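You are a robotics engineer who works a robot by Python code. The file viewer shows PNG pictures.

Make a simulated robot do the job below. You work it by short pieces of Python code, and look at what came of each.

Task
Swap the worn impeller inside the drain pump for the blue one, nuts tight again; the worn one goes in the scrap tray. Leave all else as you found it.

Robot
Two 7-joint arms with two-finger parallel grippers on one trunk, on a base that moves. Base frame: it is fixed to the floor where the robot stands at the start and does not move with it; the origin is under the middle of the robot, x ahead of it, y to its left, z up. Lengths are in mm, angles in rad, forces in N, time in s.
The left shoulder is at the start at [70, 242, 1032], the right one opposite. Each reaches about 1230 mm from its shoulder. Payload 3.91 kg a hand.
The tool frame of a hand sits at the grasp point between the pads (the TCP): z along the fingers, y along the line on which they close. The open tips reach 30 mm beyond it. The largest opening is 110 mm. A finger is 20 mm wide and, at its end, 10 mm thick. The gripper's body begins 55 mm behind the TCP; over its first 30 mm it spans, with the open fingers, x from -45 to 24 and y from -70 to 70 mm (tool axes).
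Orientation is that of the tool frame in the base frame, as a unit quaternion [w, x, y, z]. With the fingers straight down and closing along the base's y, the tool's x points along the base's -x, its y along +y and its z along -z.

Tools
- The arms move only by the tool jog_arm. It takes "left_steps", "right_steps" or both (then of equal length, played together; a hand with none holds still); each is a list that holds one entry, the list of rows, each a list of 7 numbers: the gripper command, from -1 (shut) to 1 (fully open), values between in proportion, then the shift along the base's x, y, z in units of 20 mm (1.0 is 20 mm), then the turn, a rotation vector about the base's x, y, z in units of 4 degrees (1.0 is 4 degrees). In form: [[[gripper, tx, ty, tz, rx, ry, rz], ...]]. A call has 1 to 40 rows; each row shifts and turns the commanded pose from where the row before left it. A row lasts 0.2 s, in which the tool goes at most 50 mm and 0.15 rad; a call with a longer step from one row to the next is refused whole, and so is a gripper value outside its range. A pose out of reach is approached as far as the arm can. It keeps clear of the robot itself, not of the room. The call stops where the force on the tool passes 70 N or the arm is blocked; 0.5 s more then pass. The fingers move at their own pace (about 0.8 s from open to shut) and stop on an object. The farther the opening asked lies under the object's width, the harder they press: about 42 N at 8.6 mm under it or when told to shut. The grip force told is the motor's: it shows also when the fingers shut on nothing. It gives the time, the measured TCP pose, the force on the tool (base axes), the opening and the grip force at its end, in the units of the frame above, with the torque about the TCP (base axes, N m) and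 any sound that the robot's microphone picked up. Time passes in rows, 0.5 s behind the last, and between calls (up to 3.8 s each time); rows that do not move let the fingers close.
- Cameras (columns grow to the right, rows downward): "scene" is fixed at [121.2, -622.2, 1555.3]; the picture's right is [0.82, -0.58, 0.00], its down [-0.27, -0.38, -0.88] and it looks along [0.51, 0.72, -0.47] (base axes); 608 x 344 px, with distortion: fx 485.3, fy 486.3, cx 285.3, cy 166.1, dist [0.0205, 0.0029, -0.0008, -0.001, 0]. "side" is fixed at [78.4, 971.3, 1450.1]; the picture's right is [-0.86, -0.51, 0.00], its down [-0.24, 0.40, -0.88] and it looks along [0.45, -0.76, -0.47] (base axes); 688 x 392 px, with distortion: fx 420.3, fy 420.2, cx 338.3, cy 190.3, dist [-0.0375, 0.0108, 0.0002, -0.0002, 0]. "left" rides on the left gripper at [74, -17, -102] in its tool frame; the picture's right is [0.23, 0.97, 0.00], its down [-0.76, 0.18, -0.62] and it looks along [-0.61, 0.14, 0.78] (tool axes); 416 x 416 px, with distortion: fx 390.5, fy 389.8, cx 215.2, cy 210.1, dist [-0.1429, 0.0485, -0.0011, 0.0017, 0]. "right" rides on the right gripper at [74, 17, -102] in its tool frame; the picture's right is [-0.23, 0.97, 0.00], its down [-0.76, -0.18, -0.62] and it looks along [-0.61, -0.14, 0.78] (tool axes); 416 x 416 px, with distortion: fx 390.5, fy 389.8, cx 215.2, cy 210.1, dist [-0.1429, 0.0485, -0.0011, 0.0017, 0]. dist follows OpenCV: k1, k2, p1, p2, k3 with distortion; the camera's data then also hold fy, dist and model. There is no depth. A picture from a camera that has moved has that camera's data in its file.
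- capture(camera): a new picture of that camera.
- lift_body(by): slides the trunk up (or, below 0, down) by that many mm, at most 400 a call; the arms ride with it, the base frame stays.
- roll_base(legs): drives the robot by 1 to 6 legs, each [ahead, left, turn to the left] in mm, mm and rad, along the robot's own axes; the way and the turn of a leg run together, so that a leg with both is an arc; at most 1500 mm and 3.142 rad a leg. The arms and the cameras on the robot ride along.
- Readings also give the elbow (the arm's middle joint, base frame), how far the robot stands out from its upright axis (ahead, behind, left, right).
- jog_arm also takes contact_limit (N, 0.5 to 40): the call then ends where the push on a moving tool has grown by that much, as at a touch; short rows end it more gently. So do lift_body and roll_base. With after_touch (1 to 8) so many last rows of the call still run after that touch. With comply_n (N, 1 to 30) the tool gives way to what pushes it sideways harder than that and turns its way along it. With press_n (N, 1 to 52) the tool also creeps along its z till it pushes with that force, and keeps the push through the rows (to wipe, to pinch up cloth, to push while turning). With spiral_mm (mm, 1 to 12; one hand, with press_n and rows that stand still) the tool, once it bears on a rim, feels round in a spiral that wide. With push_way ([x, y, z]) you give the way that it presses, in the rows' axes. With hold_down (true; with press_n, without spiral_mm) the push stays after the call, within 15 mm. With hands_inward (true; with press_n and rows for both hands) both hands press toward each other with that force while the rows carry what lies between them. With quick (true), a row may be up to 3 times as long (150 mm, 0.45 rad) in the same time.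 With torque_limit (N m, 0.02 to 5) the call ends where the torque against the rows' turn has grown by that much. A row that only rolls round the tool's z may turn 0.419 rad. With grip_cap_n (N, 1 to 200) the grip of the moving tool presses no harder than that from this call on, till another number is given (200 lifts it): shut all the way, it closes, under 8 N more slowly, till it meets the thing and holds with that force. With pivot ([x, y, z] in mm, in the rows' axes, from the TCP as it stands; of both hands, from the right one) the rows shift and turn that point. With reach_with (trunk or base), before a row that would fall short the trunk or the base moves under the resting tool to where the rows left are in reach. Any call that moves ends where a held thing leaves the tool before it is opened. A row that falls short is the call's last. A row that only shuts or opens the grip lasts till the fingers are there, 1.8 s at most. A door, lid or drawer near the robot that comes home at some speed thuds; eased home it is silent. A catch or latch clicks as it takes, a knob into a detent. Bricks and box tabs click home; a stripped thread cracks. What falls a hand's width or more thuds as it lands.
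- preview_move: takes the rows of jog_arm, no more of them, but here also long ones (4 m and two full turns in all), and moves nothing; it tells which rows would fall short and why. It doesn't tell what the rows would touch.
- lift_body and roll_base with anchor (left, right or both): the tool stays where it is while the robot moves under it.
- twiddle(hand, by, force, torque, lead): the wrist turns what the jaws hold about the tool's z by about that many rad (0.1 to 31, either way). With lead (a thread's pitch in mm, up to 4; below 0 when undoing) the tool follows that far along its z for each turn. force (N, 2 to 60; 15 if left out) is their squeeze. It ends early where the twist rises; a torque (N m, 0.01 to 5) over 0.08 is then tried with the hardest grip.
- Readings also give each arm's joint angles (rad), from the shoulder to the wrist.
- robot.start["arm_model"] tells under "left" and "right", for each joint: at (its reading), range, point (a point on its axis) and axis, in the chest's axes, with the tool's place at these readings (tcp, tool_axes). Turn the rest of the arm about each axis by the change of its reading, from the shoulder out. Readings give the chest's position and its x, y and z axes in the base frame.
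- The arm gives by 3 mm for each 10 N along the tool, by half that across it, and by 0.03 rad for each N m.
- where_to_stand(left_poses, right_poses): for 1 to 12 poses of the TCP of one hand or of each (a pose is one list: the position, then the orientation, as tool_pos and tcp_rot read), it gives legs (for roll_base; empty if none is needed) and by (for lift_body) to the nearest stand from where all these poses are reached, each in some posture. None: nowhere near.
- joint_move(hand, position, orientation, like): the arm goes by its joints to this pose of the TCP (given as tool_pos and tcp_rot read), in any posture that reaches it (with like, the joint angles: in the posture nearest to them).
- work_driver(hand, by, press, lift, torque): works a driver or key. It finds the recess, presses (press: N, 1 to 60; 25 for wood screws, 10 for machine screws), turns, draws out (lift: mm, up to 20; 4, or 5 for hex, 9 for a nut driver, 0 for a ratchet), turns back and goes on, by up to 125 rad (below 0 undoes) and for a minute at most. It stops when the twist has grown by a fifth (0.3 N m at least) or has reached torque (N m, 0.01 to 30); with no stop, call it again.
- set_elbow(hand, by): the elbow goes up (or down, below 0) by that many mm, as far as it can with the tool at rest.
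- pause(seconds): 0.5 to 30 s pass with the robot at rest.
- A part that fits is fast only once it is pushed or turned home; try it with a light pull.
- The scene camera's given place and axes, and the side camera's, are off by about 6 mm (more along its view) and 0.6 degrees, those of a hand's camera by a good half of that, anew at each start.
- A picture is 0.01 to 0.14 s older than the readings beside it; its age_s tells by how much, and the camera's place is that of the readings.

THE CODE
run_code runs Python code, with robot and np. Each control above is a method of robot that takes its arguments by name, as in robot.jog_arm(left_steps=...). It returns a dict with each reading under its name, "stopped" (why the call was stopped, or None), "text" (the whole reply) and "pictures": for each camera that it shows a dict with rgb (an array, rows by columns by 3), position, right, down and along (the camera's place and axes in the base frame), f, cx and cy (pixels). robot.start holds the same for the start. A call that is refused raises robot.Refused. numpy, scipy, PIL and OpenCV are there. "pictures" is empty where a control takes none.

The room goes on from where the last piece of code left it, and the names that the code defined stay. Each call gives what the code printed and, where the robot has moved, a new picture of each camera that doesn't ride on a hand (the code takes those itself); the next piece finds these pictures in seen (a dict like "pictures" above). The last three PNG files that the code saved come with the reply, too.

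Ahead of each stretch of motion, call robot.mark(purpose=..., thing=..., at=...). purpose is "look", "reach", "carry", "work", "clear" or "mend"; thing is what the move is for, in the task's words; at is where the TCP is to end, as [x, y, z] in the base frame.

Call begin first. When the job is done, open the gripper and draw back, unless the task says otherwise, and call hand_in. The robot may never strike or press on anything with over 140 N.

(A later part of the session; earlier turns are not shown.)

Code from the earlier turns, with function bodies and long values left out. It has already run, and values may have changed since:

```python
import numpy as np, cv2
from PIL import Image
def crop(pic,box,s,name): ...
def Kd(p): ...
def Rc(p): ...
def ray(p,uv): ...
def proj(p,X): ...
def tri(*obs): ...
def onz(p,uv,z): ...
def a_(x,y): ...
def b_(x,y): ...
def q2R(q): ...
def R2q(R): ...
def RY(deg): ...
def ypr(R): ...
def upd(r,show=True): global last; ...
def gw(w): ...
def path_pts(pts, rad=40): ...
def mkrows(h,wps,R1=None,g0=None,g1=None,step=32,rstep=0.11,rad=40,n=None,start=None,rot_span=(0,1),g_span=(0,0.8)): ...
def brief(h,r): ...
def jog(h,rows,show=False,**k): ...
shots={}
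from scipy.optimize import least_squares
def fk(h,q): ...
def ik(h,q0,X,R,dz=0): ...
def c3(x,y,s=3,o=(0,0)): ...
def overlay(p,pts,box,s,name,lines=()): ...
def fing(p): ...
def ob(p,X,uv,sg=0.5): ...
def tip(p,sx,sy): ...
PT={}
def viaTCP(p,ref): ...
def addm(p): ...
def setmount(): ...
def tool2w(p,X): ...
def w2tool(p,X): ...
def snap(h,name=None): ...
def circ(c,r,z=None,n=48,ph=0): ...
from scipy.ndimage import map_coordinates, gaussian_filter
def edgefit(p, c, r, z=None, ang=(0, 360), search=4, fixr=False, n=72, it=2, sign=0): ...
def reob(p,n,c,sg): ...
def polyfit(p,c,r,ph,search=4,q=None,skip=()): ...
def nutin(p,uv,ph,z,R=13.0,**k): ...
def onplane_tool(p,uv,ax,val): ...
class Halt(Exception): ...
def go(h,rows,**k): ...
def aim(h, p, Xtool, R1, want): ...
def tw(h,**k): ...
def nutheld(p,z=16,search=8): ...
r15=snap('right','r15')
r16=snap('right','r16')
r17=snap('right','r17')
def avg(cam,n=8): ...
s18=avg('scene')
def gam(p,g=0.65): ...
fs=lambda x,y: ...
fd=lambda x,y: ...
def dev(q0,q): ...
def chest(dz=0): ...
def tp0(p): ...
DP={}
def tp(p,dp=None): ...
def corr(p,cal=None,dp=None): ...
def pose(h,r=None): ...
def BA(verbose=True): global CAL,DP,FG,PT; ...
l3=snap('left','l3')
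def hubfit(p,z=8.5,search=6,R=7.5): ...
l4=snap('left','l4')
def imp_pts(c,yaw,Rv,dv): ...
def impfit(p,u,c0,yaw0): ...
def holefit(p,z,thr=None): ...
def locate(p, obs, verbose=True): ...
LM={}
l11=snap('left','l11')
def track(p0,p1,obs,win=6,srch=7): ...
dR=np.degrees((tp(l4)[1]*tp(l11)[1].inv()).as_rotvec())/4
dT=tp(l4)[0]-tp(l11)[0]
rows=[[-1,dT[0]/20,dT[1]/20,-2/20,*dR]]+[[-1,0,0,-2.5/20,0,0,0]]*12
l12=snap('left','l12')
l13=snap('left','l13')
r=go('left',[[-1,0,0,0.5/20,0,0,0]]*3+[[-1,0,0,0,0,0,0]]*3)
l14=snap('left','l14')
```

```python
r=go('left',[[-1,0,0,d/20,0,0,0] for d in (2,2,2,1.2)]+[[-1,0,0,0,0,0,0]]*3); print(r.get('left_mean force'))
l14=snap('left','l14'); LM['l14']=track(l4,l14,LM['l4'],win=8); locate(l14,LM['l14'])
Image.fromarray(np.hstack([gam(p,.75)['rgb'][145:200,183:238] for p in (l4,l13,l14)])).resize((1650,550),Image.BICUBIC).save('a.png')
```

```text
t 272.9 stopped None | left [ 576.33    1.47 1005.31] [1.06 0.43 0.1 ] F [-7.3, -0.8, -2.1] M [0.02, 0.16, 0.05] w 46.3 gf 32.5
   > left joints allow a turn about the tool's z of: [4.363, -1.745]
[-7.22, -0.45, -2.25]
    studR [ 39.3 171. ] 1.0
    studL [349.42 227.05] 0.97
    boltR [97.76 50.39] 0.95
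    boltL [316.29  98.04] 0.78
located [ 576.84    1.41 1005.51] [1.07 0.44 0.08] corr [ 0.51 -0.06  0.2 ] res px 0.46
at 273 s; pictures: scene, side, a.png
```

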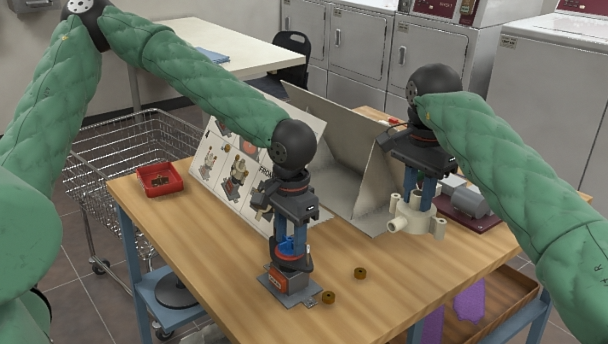

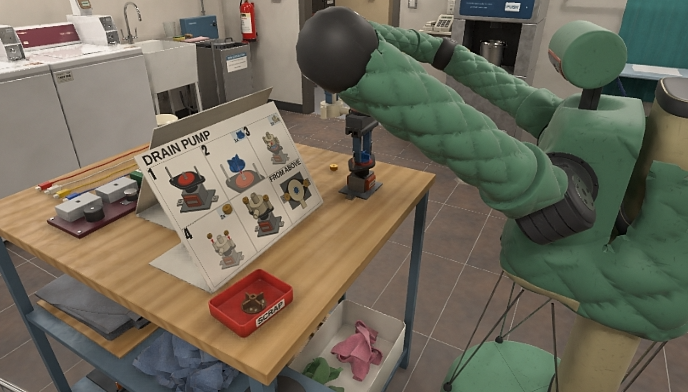

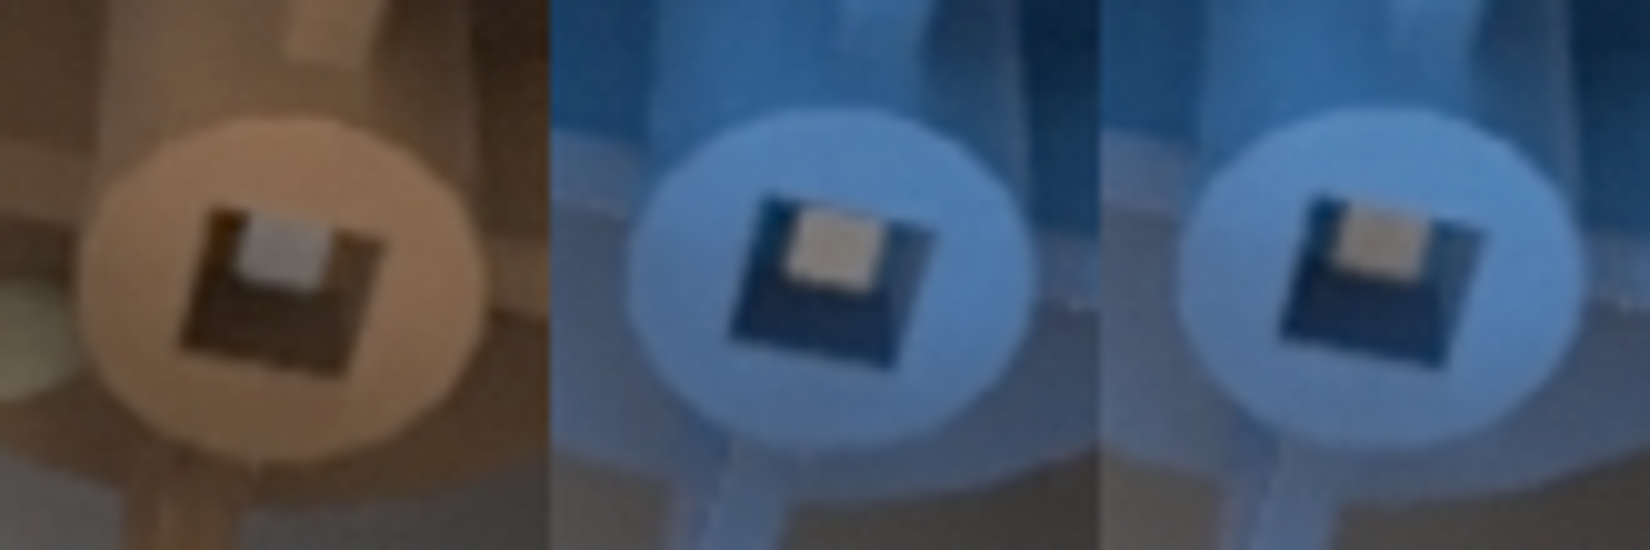

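```python
robot.mark(purpose='work',thing='seat the blue impeller',at=[576.7,1.4,1004])
r=go('left',[[-1,-0.5/20,0,-1.5/20,0,0,0]]*2+[[-1,0,0,0,0,0,0]]*2)
robot.mark(purpose='clear',thing='blue impeller on its shaft',at=[520,330,1180])
r=go('left',[[gw(55),0,0,0,0,0,0]])
l15=snap('left','l15')
Image.fromarray(np.hstack([gam(p,.75)['rgb'][70:240,130:300] for p in (l3,l15)])).resize((1700,850),Image.BICUBIC).save('a.png')
st=pose('left'); p0=st[0]
rows=mkrows('left',[(p0[0],p0[1],1140),(520,330,1180)],st[1],gw(55),gw(55),rad=75,step=34,start=st)
pv=robot.preview_move(left_steps=[rows])['text']; assert pv.startswith('every'),pv
r=go('left',rows)
s19=avg('scene',4)
A=overlay(corr(gam(s18)),[],(260,215,320,280),13,None); B=overlay(corr(gam(s19)),[],(260,215,320,280),13,None)
Image.fromarray(np.hstack([A,B])).save('b.png')
r19=snap('right','r19')
Image.fromarray(np.hstack([r17['rgb'][:300],r19['rgb'][:300]])).resize((1664,600),Image.BICUBIC).save('c.png')
```

```text
t 273.8 stopped None | left [ 575.77    1.5  1005.1 ] [1.07 0.18 0.17] F [-2.7, 1.0, 2.9] M [0.09, 0.08, 0.02] w 46.3 gf 31.6
   > left joints allow a turn about the tool's z of: [4.363, -1.745]
t 275.0 stopped None | left [ 578.03    1.25 1004.02] [1.06 0.37 0.12] F [-0.2, 0.6, -0.4] M [0.0, 0.04, 0.01] w 55.2 gf 0.1
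   > left joints allow a turn about the tool's z of: [4.363, -1.745]
t 279.1 stopped None | left [ 518.94  327.98 1180.35] [1.09 0.27 0.08] F [-0.2, 0.1, 0.0] M [0.02, 0.01, 0.02] w 55.2 gf 0.1
   > left joints allow a turn about the tool's z of: [3.84, -2.269]
at 279 s; pictures: scene, side, a.png, b.png, c.png
```

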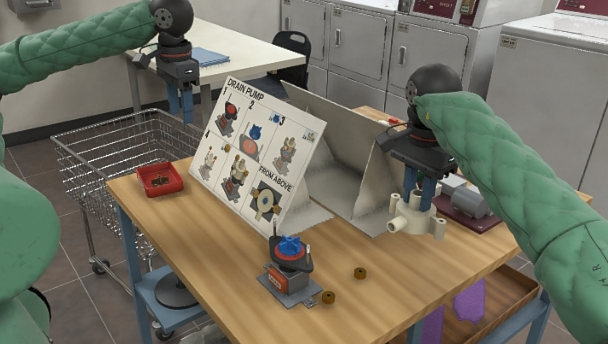

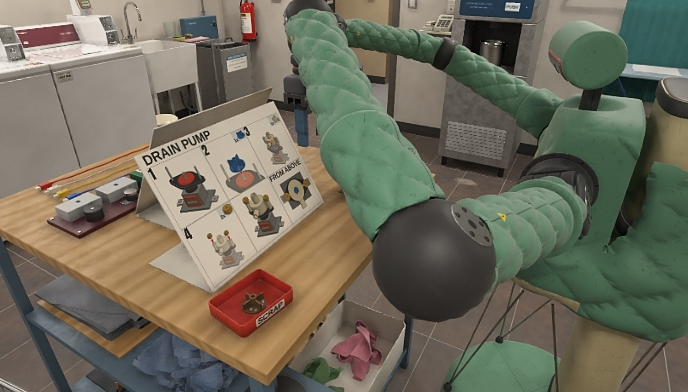

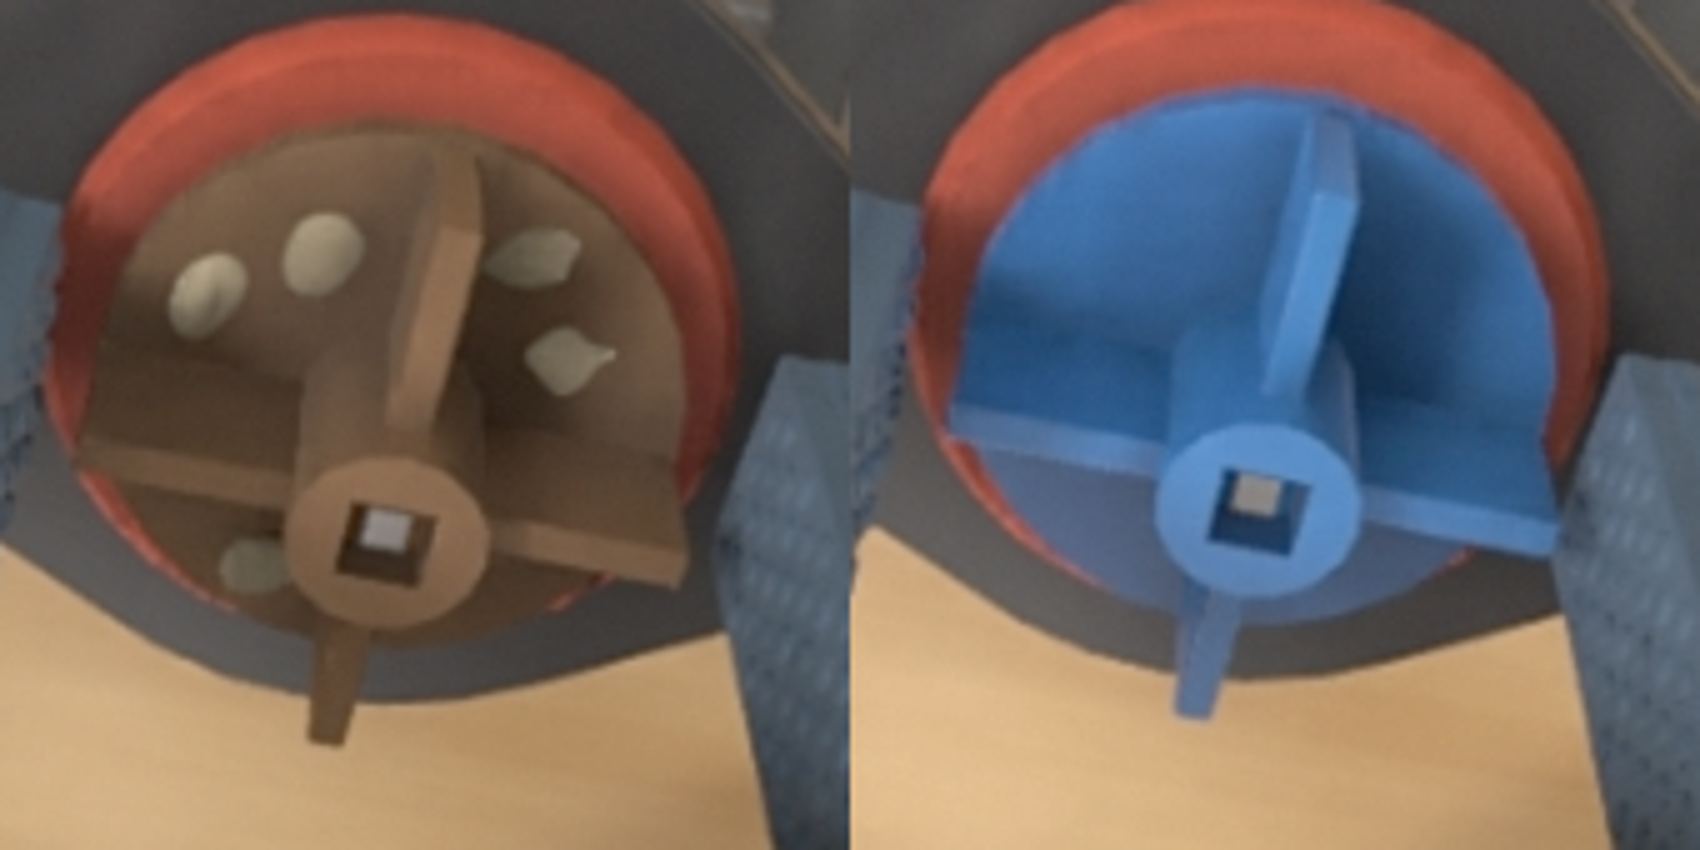

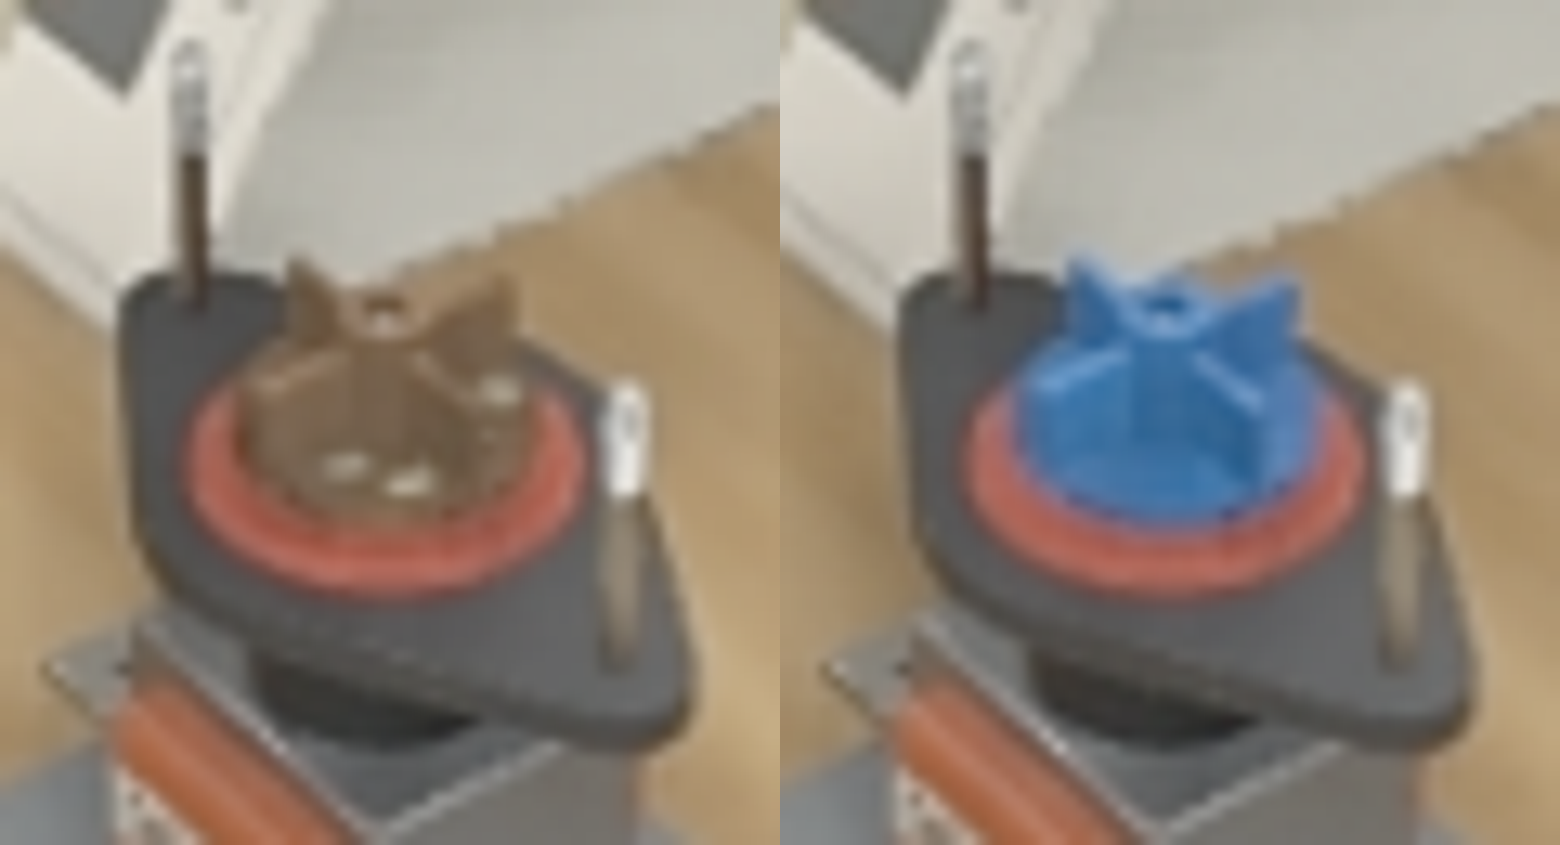

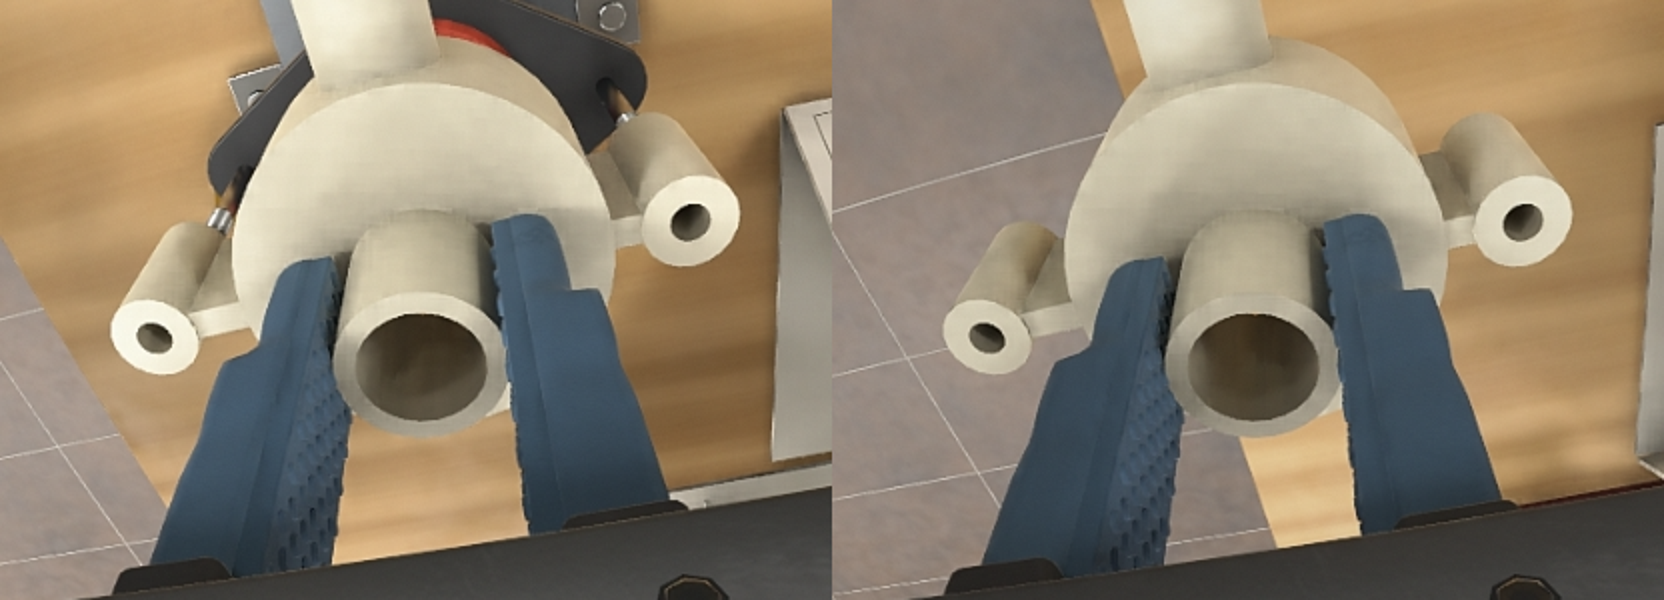

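```python
LM['r15']={n:np.array(c3(*uv,4)) for n,uv in [('studR',(276,735)),('studL',(1429,491)),('boltL',(1295,93))]}
LM['r16']=track(r15,r16,LM['r15'],win=6,srch=8); locate(r16,LM['r16']); seatR=tp(r16)
robot.mark(purpose='carry',thing='pump cover, back over the studs',at=[float(v) for v in seatR[0]])
st=pose('right')
rows=mkrows('right',[seatR[0]+[0,0,80],seatR[0]+[0,0,56]],seatR[1],-1,-1,rad=22,step=24,start=st)
r=go('right',rows)
r20=snap('right','r20'); s20=snap('scene')
L=[circ([*PT[k][:2],z],3) for k in('studL','studR') for z in (964,1000)]
A=overlay(corr(gam(r17,.8)),[PT['boltL'],PT['boltR']],(80,0,360,130),6,None,L);B=overlay(corr(gam(r20,.8)),[PT['boltL'],PT['boltR']],(80,0,360,130),6,None,L)
Image.fromarray(np.vstack([A,B])).save('a.png')
```

```text
studR [ 67.25 185.16] 0.96
    studL [352.82 123.92] 0.95
    boltL [321.22  24.15] 0.61
located [ 576.02    1.94 1035.8 ] [ 0.11 -0.16 -0.08] corr [ 0.49 -0.53 -0.68] res px 0.42
t 282.2 stopped None | right [ 575.18    2.33 1093.67] [ 0.13 -0.22 -0.11] F [0.7, -0.3, -0.8] M [0.01, 0.01, 0.03] w 27.3 gf 28.6
   > right joints allow a turn about the tool's z of: [5.411, -1.571]
at 282 s; pictures: scene, side, a.png
```

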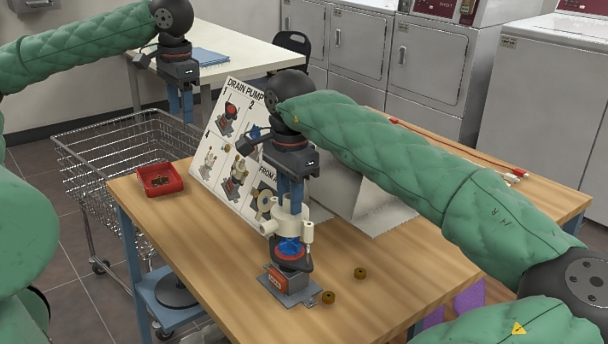

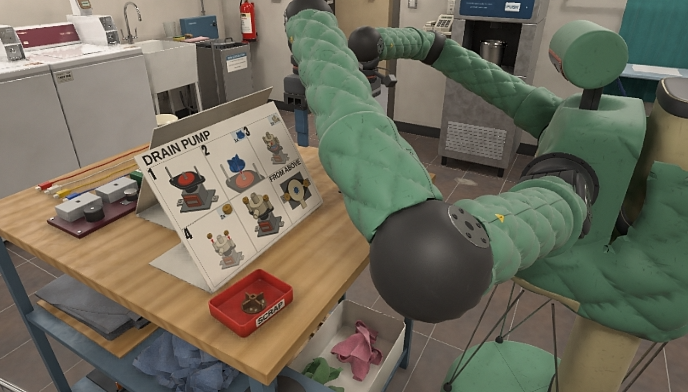

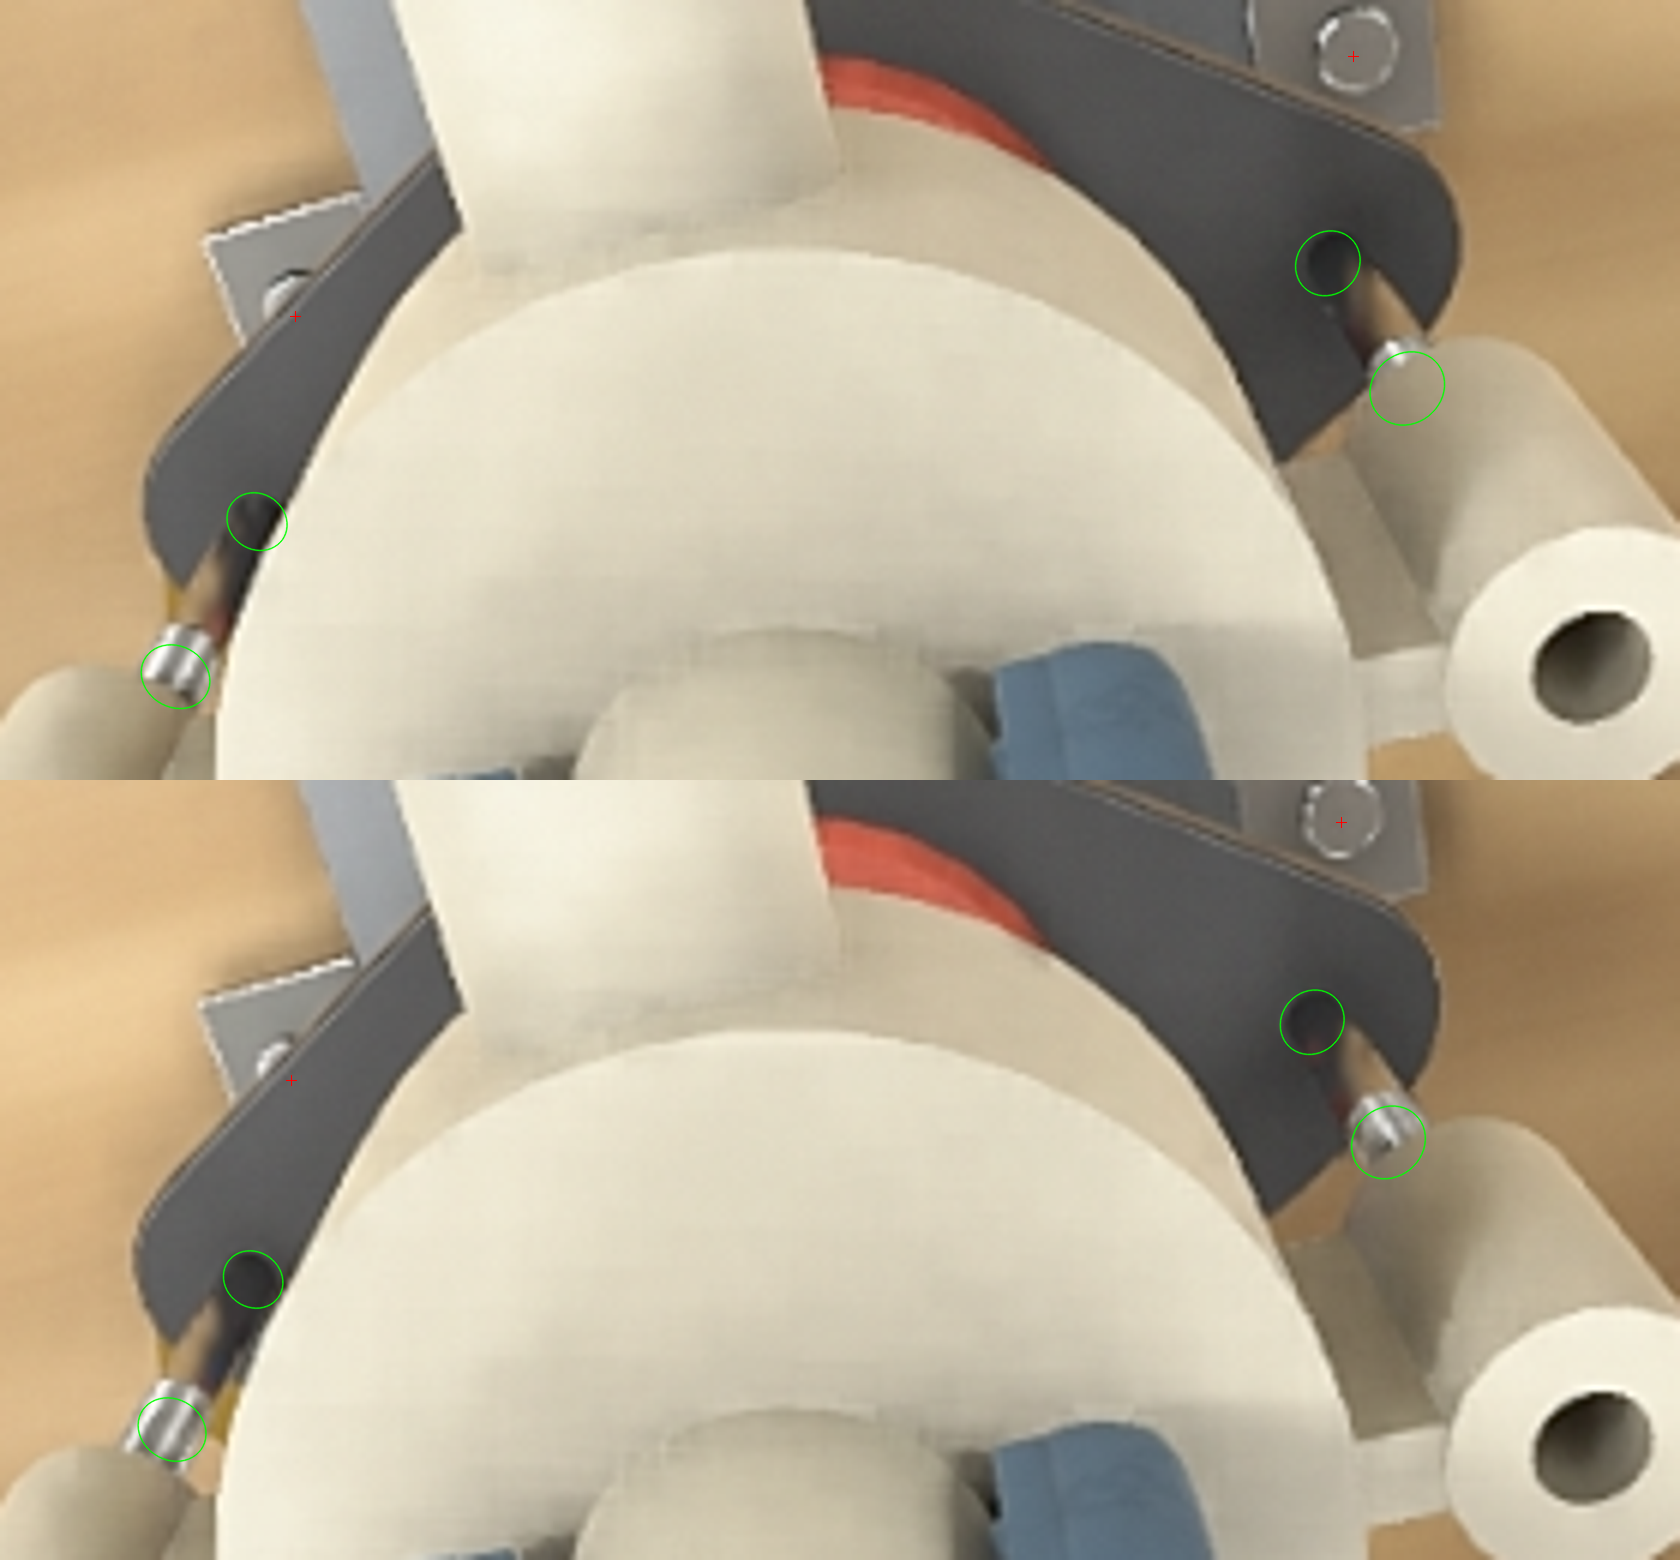

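```python
rows=[[-1,0.8/20,-0.4/20,-3/20,0,0,0]]+[[-1,0,0,-d/20,0,0,0] for d in [3,2.5,2.5,3,4]+[5]*7+[3,2,2,2,2]]
r=go('right',rows,contact_limit=8)
r21=snap('right','r21')
Image.fromarray(np.hstack([r16['rgb'][:300],r21['rgb'][:300]])).resize((1664,600),Image.BICUBIC).save('a.png')
if tp(r21)[0][2]<1040: LM['r21']=track(r16,r21,LM['r16']); locate(r21,LM['r21'])
```

```text
t 286.2 stopped stopped in row 18 (right hand): the force on the tool changed by as much as was asked; the commanded pose now lies on the row's line, as far along as the tool got | right [ 575.15    1.35 1036.18] [ 0.08 -0.2   0.01] F [0.4, -1.4, 3.0] M [-0.16, -0.02, 0.07] w 27.3 gf 27.9
   > right joints allow a turn about the tool's z of: [5.411, -1.571]
   > stopped in row 18 (right hand): the force on the tool changed by as much as was asked; the commanded pose now lies on the row's line, as far along as the tool got
    studR [ 68.94 184.95] 0.95
    studL [355.26 122.85] 0.91
    boltL [322.57  23.58] 0.58
located [ 576.15    1.07 1035.66] [ 0.   -0.19 -0.01] corr [ 1.   -0.28 -0.52] res px 0.4
at 286 s; pictures: scene, side, a.png
```

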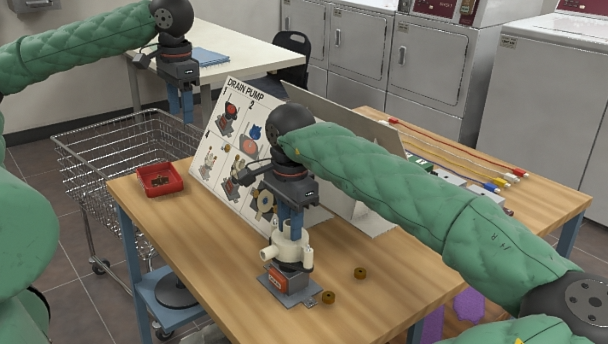

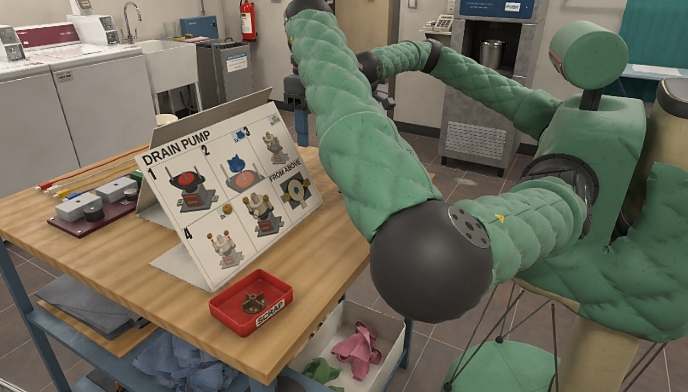

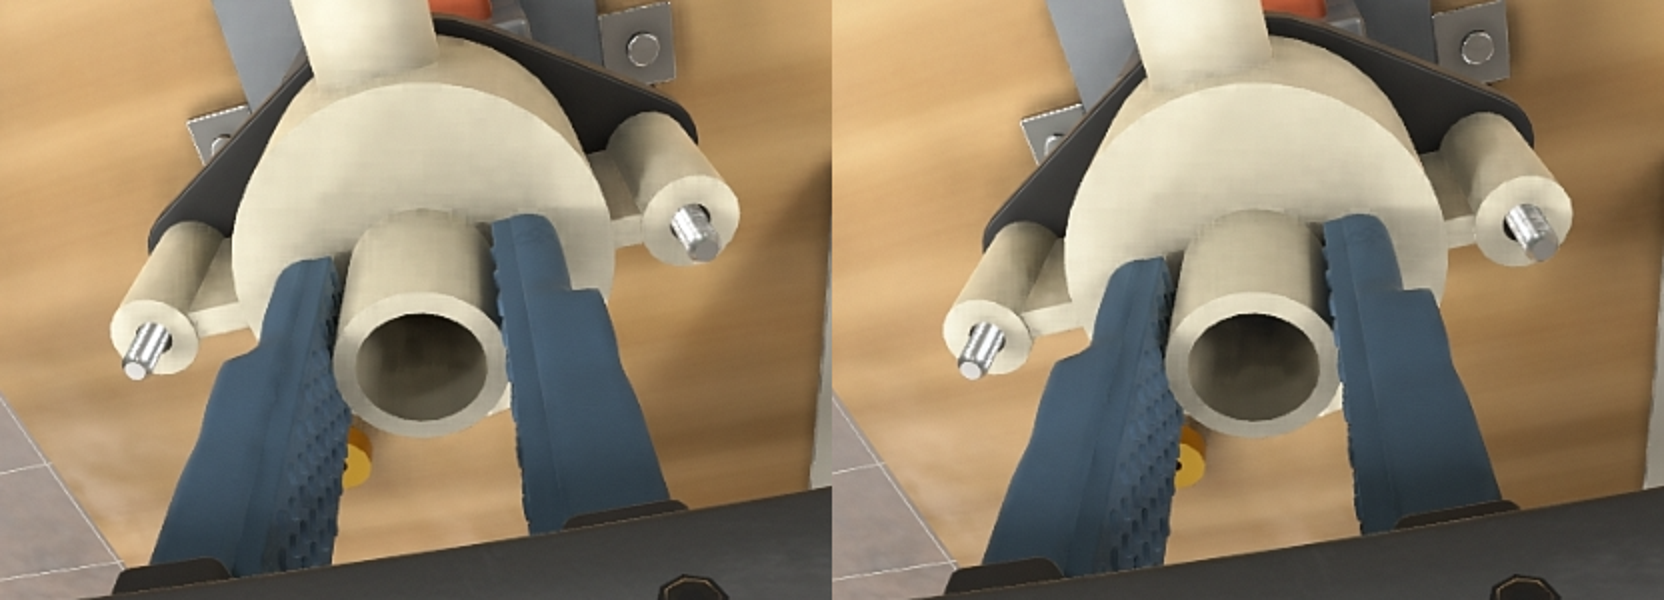

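```python
robot.mark(purpose='clear',thing='pump cover',at=[576,1,1036])
r=go('right',[[gw(42),0,0,0,0,0,0]])
NT=np.array([709.2,-65.1,896.8])
robot.mark(purpose='reach',thing='left nut on the table',at=[709.2,-65.1,913])
st=pose('right'); p0=st[0]
rows=mkrows('right',[(p0[0],p0[1],1100),(NT[0],NT[1],1100),(NT[0],NT[1],936)],RY(36),gw(42),gw(42),rad=[30,75],rot_span=(0.15,0.7),start=st)
pv=robot.preview_move(right_steps=[rows+[[0,0,0,-1.2,0,0,0]]])['text']; assert pv.startswith('every'),pv
r=go('right',rows); print(r['right_elbow'])
r22=snap('right','r22'); X,ph=nutheld(r22,tp(r22)[0][2]-NT[2],search=7)
```

```text
t 287.0 stopped None | right [ 574.75    1.47 1036.21] [ 0.15 -0.17 -0.1 ] F [0.8, -0.2, 0.2] M [-0.01, 0.02, -0.01] w 42.3 gf 0.1
   > right joints allow a turn about the tool's z of: [5.411, -1.571]
t 290.5 stopped None | right [710.81 -65.16 935.94] [36.05  0.07  0.03] F [-0.6, -0.5, -0.3] M [0.0, 0.04, 0.0] w 42.3 gf 0.1
   > right joints allow a turn about the tool's z of: [5.411, -0.524]
[572.8, -548.9, 1081.5]
nut world [709.02 -65.75 895.77] in tool [ 1.77  0.54 40.17] ph 21.2 err 0.04 n 60
at 290 s; pictures: scene, side, a.png
```

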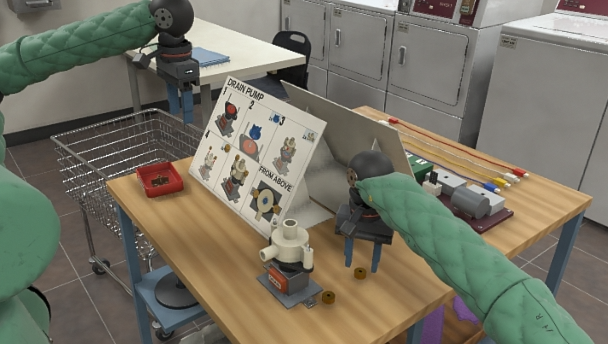

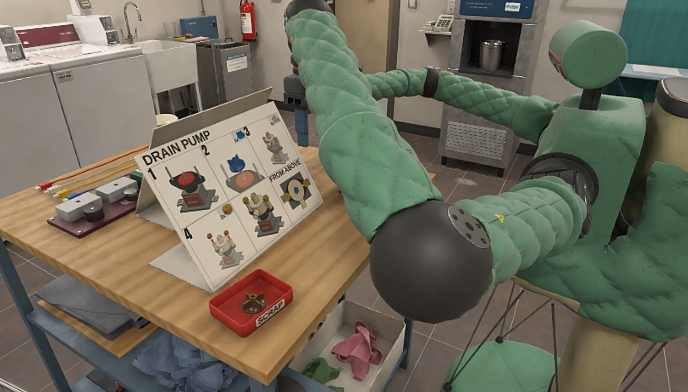

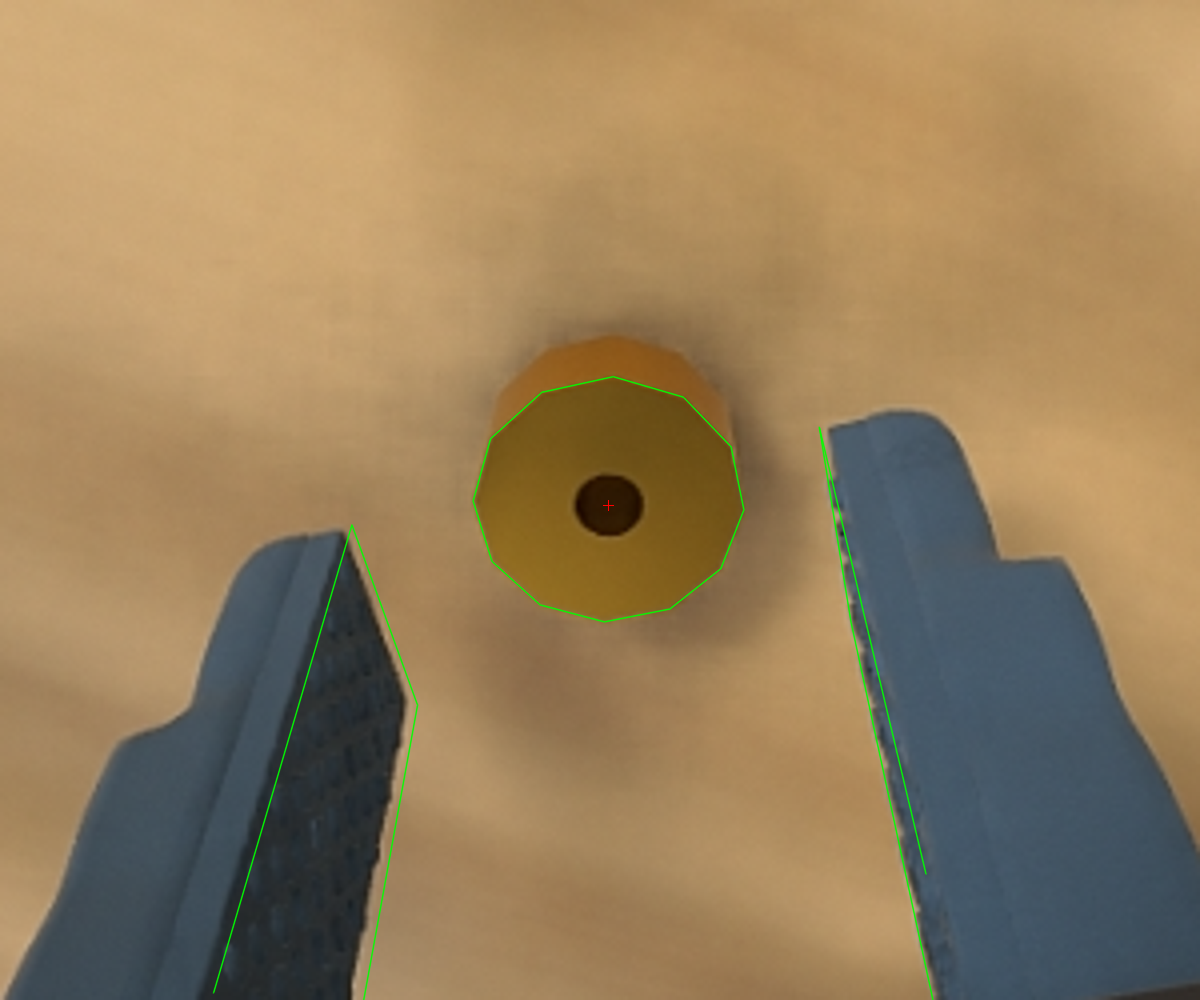

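```python
R1=RY(36.2); T=X-R1.apply([0,0,16.2])
r=go('right',mkrows('right',[T],R1,gw(42),gw(34),n=5,start=tp(r22)))
r23=snap('right','r23'); X,ph=nutheld(r23,16); xt=w2tool(r23,X)
assert abs(xt[0])<2 and abs(xt[1])<2 and 14<xt[2]<18
r=go('right',[[-1,0,0,0,0,0,0]],grip_cap_n=18)
assert 23<r['right_gripper_width']<27
robot.mark(purpose='carry',thing='left nut, onto its stud',at=[575.1,51.3,1038])
st=pose('right'); p0=st[0]
rows=mkrows('right',[(p0[0],p0[1],1105),(575.1,51.3,1105),(575.1,51.3,1082)],RY(50),-1,-1,rad=[80,22],rot_span=(0.3,0.85),step=27,start=st)
pv=robot.preview_move(right_steps=[rows+[[0,0,0,-2.3,0,0,0]]])['text']; assert pv.startswith('every'),pv
r=go('right',rows)
r24=snap('right','r24'); X,ph=nutheld(r24,16)
overlay(corr(r24),[PT['studL'],PT['inlet']],(60,0,360,250),5,'a.png',[circ(PT['inlet'],10.2),circ(PT['studL'],8.9,1002)])
```

```text
t 292.0 stopped None | right [708.7  -66.24 910.74] [36.13  0.13 -0.01] F [0.6, 0.0, 0.3] M [0.0, 0.01, -0.01] w 33.1 gf 0.1
   > right joints allow a turn about the tool's z of: [5.411, -0.524]
nut world [708.43 -65.48 895.53] in tool [-0.26  0.76 15.2 ] ph 20.8 err 0.05 n 56
t 293.2 stopped None | right [708.86 -66.03 910.62] [36.13  0.09  0.12] F [-0.7, -1.1, 1.0] M [0.0, 0.0, 0.01] w 24.9 gf 16.5
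   > right joints allow a turn about the tool's z of: [5.411, -0.524]
t 297.2 stopped None | right [ 574.58   49.91 1082.2 ] [49.99 -0.27  0.21] F [-0.4, 0.3, -0.1] M [0.03, 0.0, 0.04] w 24.9 gf 16.1
   > right joints allow a turn about the tool's z of: [6.283, -0.698]
nut world [ 574.77   50.02 1066.69] in tool [-0.11 -0.06 15.51] ph 4.8 err 0.05 n 53
at 297 s; pictures: scene, side, a.png
```

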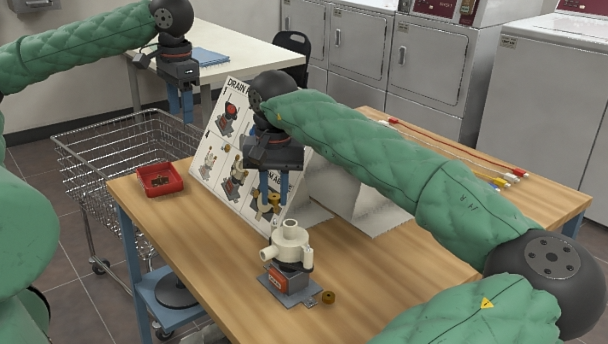

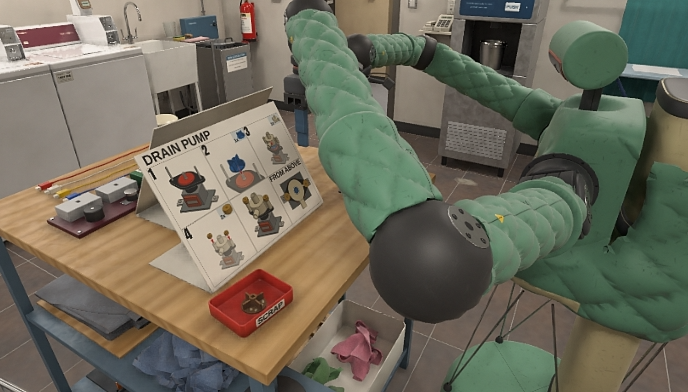

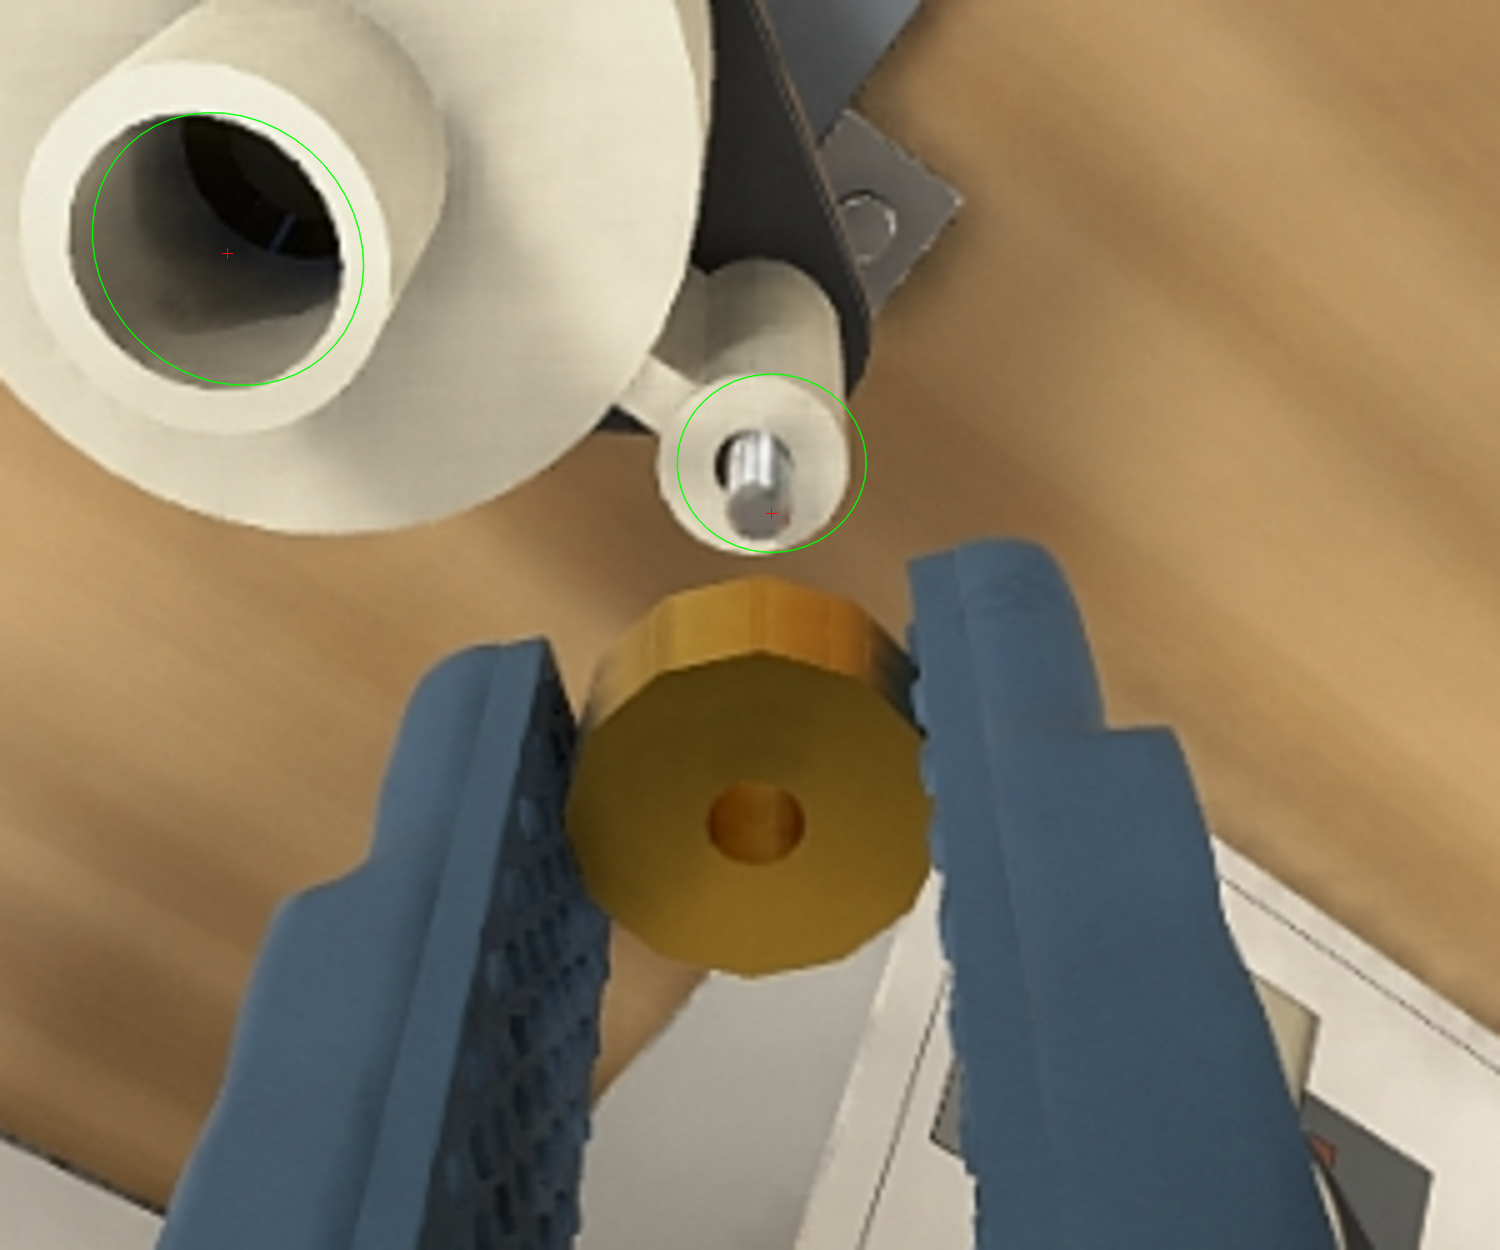

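```python
i2=edgefit(r21,PT['inlet'],10.3,search=3,sign=1); print(i2); PT['inlet2']=i2[0]; RI=i2[1]
bL=edgefit(r21,[*PT['studL'][:2],1002],8.9,search=3); bR=edgefit(r21,[*PT['studR'][:2],1002],8.9,search=3); print(bL,bR); PT['bossL']=bL[0]; PT['bossR']=bR[0]
cv_=edgefit(r21,[*i2[0][:2],1002],36,search=3,ang=(110,250)); print(cv_); PT['rim']=cv_[0]; RC=cv_[1]
def cpx(p,n,r,**k):
    o=edgefit(p,PT[n],r,**k); print('   ',n,o); return proj(corr(p),o[0])[0]
LM['r24']={'studL':np.array(c3(755,517,5,(60,0))),'boltL':np.array(c3(861,229,5,(60,0))),'inlet2':cpx(r24,'inlet2',RI,search=6,sign=1),'bossL':cpx(r24,'bossL',8.9,search=5,ang=(-20,180))}
locate(r24,LM['r24'])
R1=RY(50); T=PT['studL']+[0,0,4]-R1.apply([-0.1,-0.06,31.5])
r=go('right',mkrows('right',[T],R1,-1,-1,step=10,start=tp(r24)))
r25=snap('right','r25')
def circ_locate(p,circles,extra={}):
    # refine the shot pose from edges of known level circles
    k=id(p['tcp']); sg=np.array([3,3,1.5,.0015,.0015,.0015]); I=p['rgb'].astype(float)
    for srch in (6,3,1.5):
        q=corr(p); E=[]
        for n,rr,ang,sign in circles:
            a=np.radians(np.linspace(*ang,40)); dirs=np.c_[np.cos(a),np.sin(a),0*a]; W=PT[n]+rr*dirs; u=proj(q,W)
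            tg=proj(q,W+0.1*np.c_[-np.sin(a),np.cos(a),0*a])-u; nn=np.c_[tg[:,1],-tg[:,0]]; nn/=np.linalg.norm(nn,axis=1)[:,None]
            nn*=np.sign((nn*(proj(q,W+.1*dirs)-u)).sum(1))[:,None]; ts=np.arange(-srch,srch+.01,.1)
            for Wi,ui,ni in zip(W,u,nn):
                if not(3<ui[0]<412 and 3<ui[1]<412): continue
                sm=lambda t:np.array([map_coordinates(I[...,ch],[ui[1]+ni[1]*t,ui[0]+ni[0]*t],order=1,mode='nearest') for ch in range(3)])
                d=sm(ts+.7)-sm(ts-.7); g=np.linalg.norm(d,axis=0) if sign==0 else sign*d.sum(0); j=g.argmax()
                if g[j]>12 and 0<j<len(ts)-1: E.append((Wi,ui+ni*ts[j],ni))
        W,U,N=[np.array(x) for x in zip(*E)]
        f=lambda d:np.r_[((proj(corr(p,None,{k:d}),W)-U)*N).sum(1)/0.6,d/sg,*[(proj(corr(p,None,{k:d}),PT[n])[0]-uv)/.3 for n,uv in extra.items()]]
        s=least_squares(f,DP.get(k,np.zeros(6)),x_scale=sg,loss='soft_l1'); DP[k]=s.x
    print('located',tp(p)[0],ypr(tp(p)[1]),'corr',s.x[:3],'n',len(W),'med px',np.median(abs(s.fun[:len(W)]))*.6)
    return [circ(PT[n],rr) for n,rr,_,_ in circles]
CL=[('inlet2',RI,(0,351),1),('rim',RC,(60,190),0),('bossL',8.9,(170,260),0)]
L=circ_locate(r25,CL); print('collar bottom',tool2w(r25,[-0.1,-0.06,31.5]),'stud',PT['studL'])
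overlay(corr(r25),[],(0,0,330,250),5,'a.png',L)
circ_locate(r24,CL)
```

```text
(array([ 576.5 ,    1.05, 1031.74]), 10.29, 0.04, 72)
(array([ 575.71,   50.77, 1002.  ]), 8.94, 0.05, 68) (array([ 577.27,  -54.48, 1002.  ]), 8.88, 0.07, 64)
(array([ 576.55,    1.09, 1002.  ]), 35.79, 0.04, 67)
    inlet2 (array([ 577.32,    0.12, 1031.74]), 10.33, 0.05, 72)
    bossL (array([ 576.26,   49.99, 1002.  ]), 8.98, 0.06, 72)
located [ 573.85   50.84 1081.86] [50.   -0.29  0.21] corr [-0.73  0.93 -0.34] res px 0.53
t 298.5 stopped None | right [ 575.54   51.95 1048.7 ] [50.    0.14 -0.23] F [1.2, 0.3, -0.5] M [0.02, -0.01, 0.01] w 24.9 gf 16.9
   > right joints allow a turn about the tool's z of: [6.283, -0.698]
located [ 575.65   51.67 1049.56] [49.99  0.11 -0.16] corr [ 0.11 -0.28  0.86] n 92 med px 0.1598727402562489
collar bottom [ 575.7    51.62 1018.06] stud [ 575.1    51.29 1013.22]
located [ 574.11   50.77 1081.62] [49.86 -0.34  0.27] corr [-0.47  0.86 -0.57] n 105 med px 0.16061479488260896
at 299 s; pictures: scene, side, a.png
```

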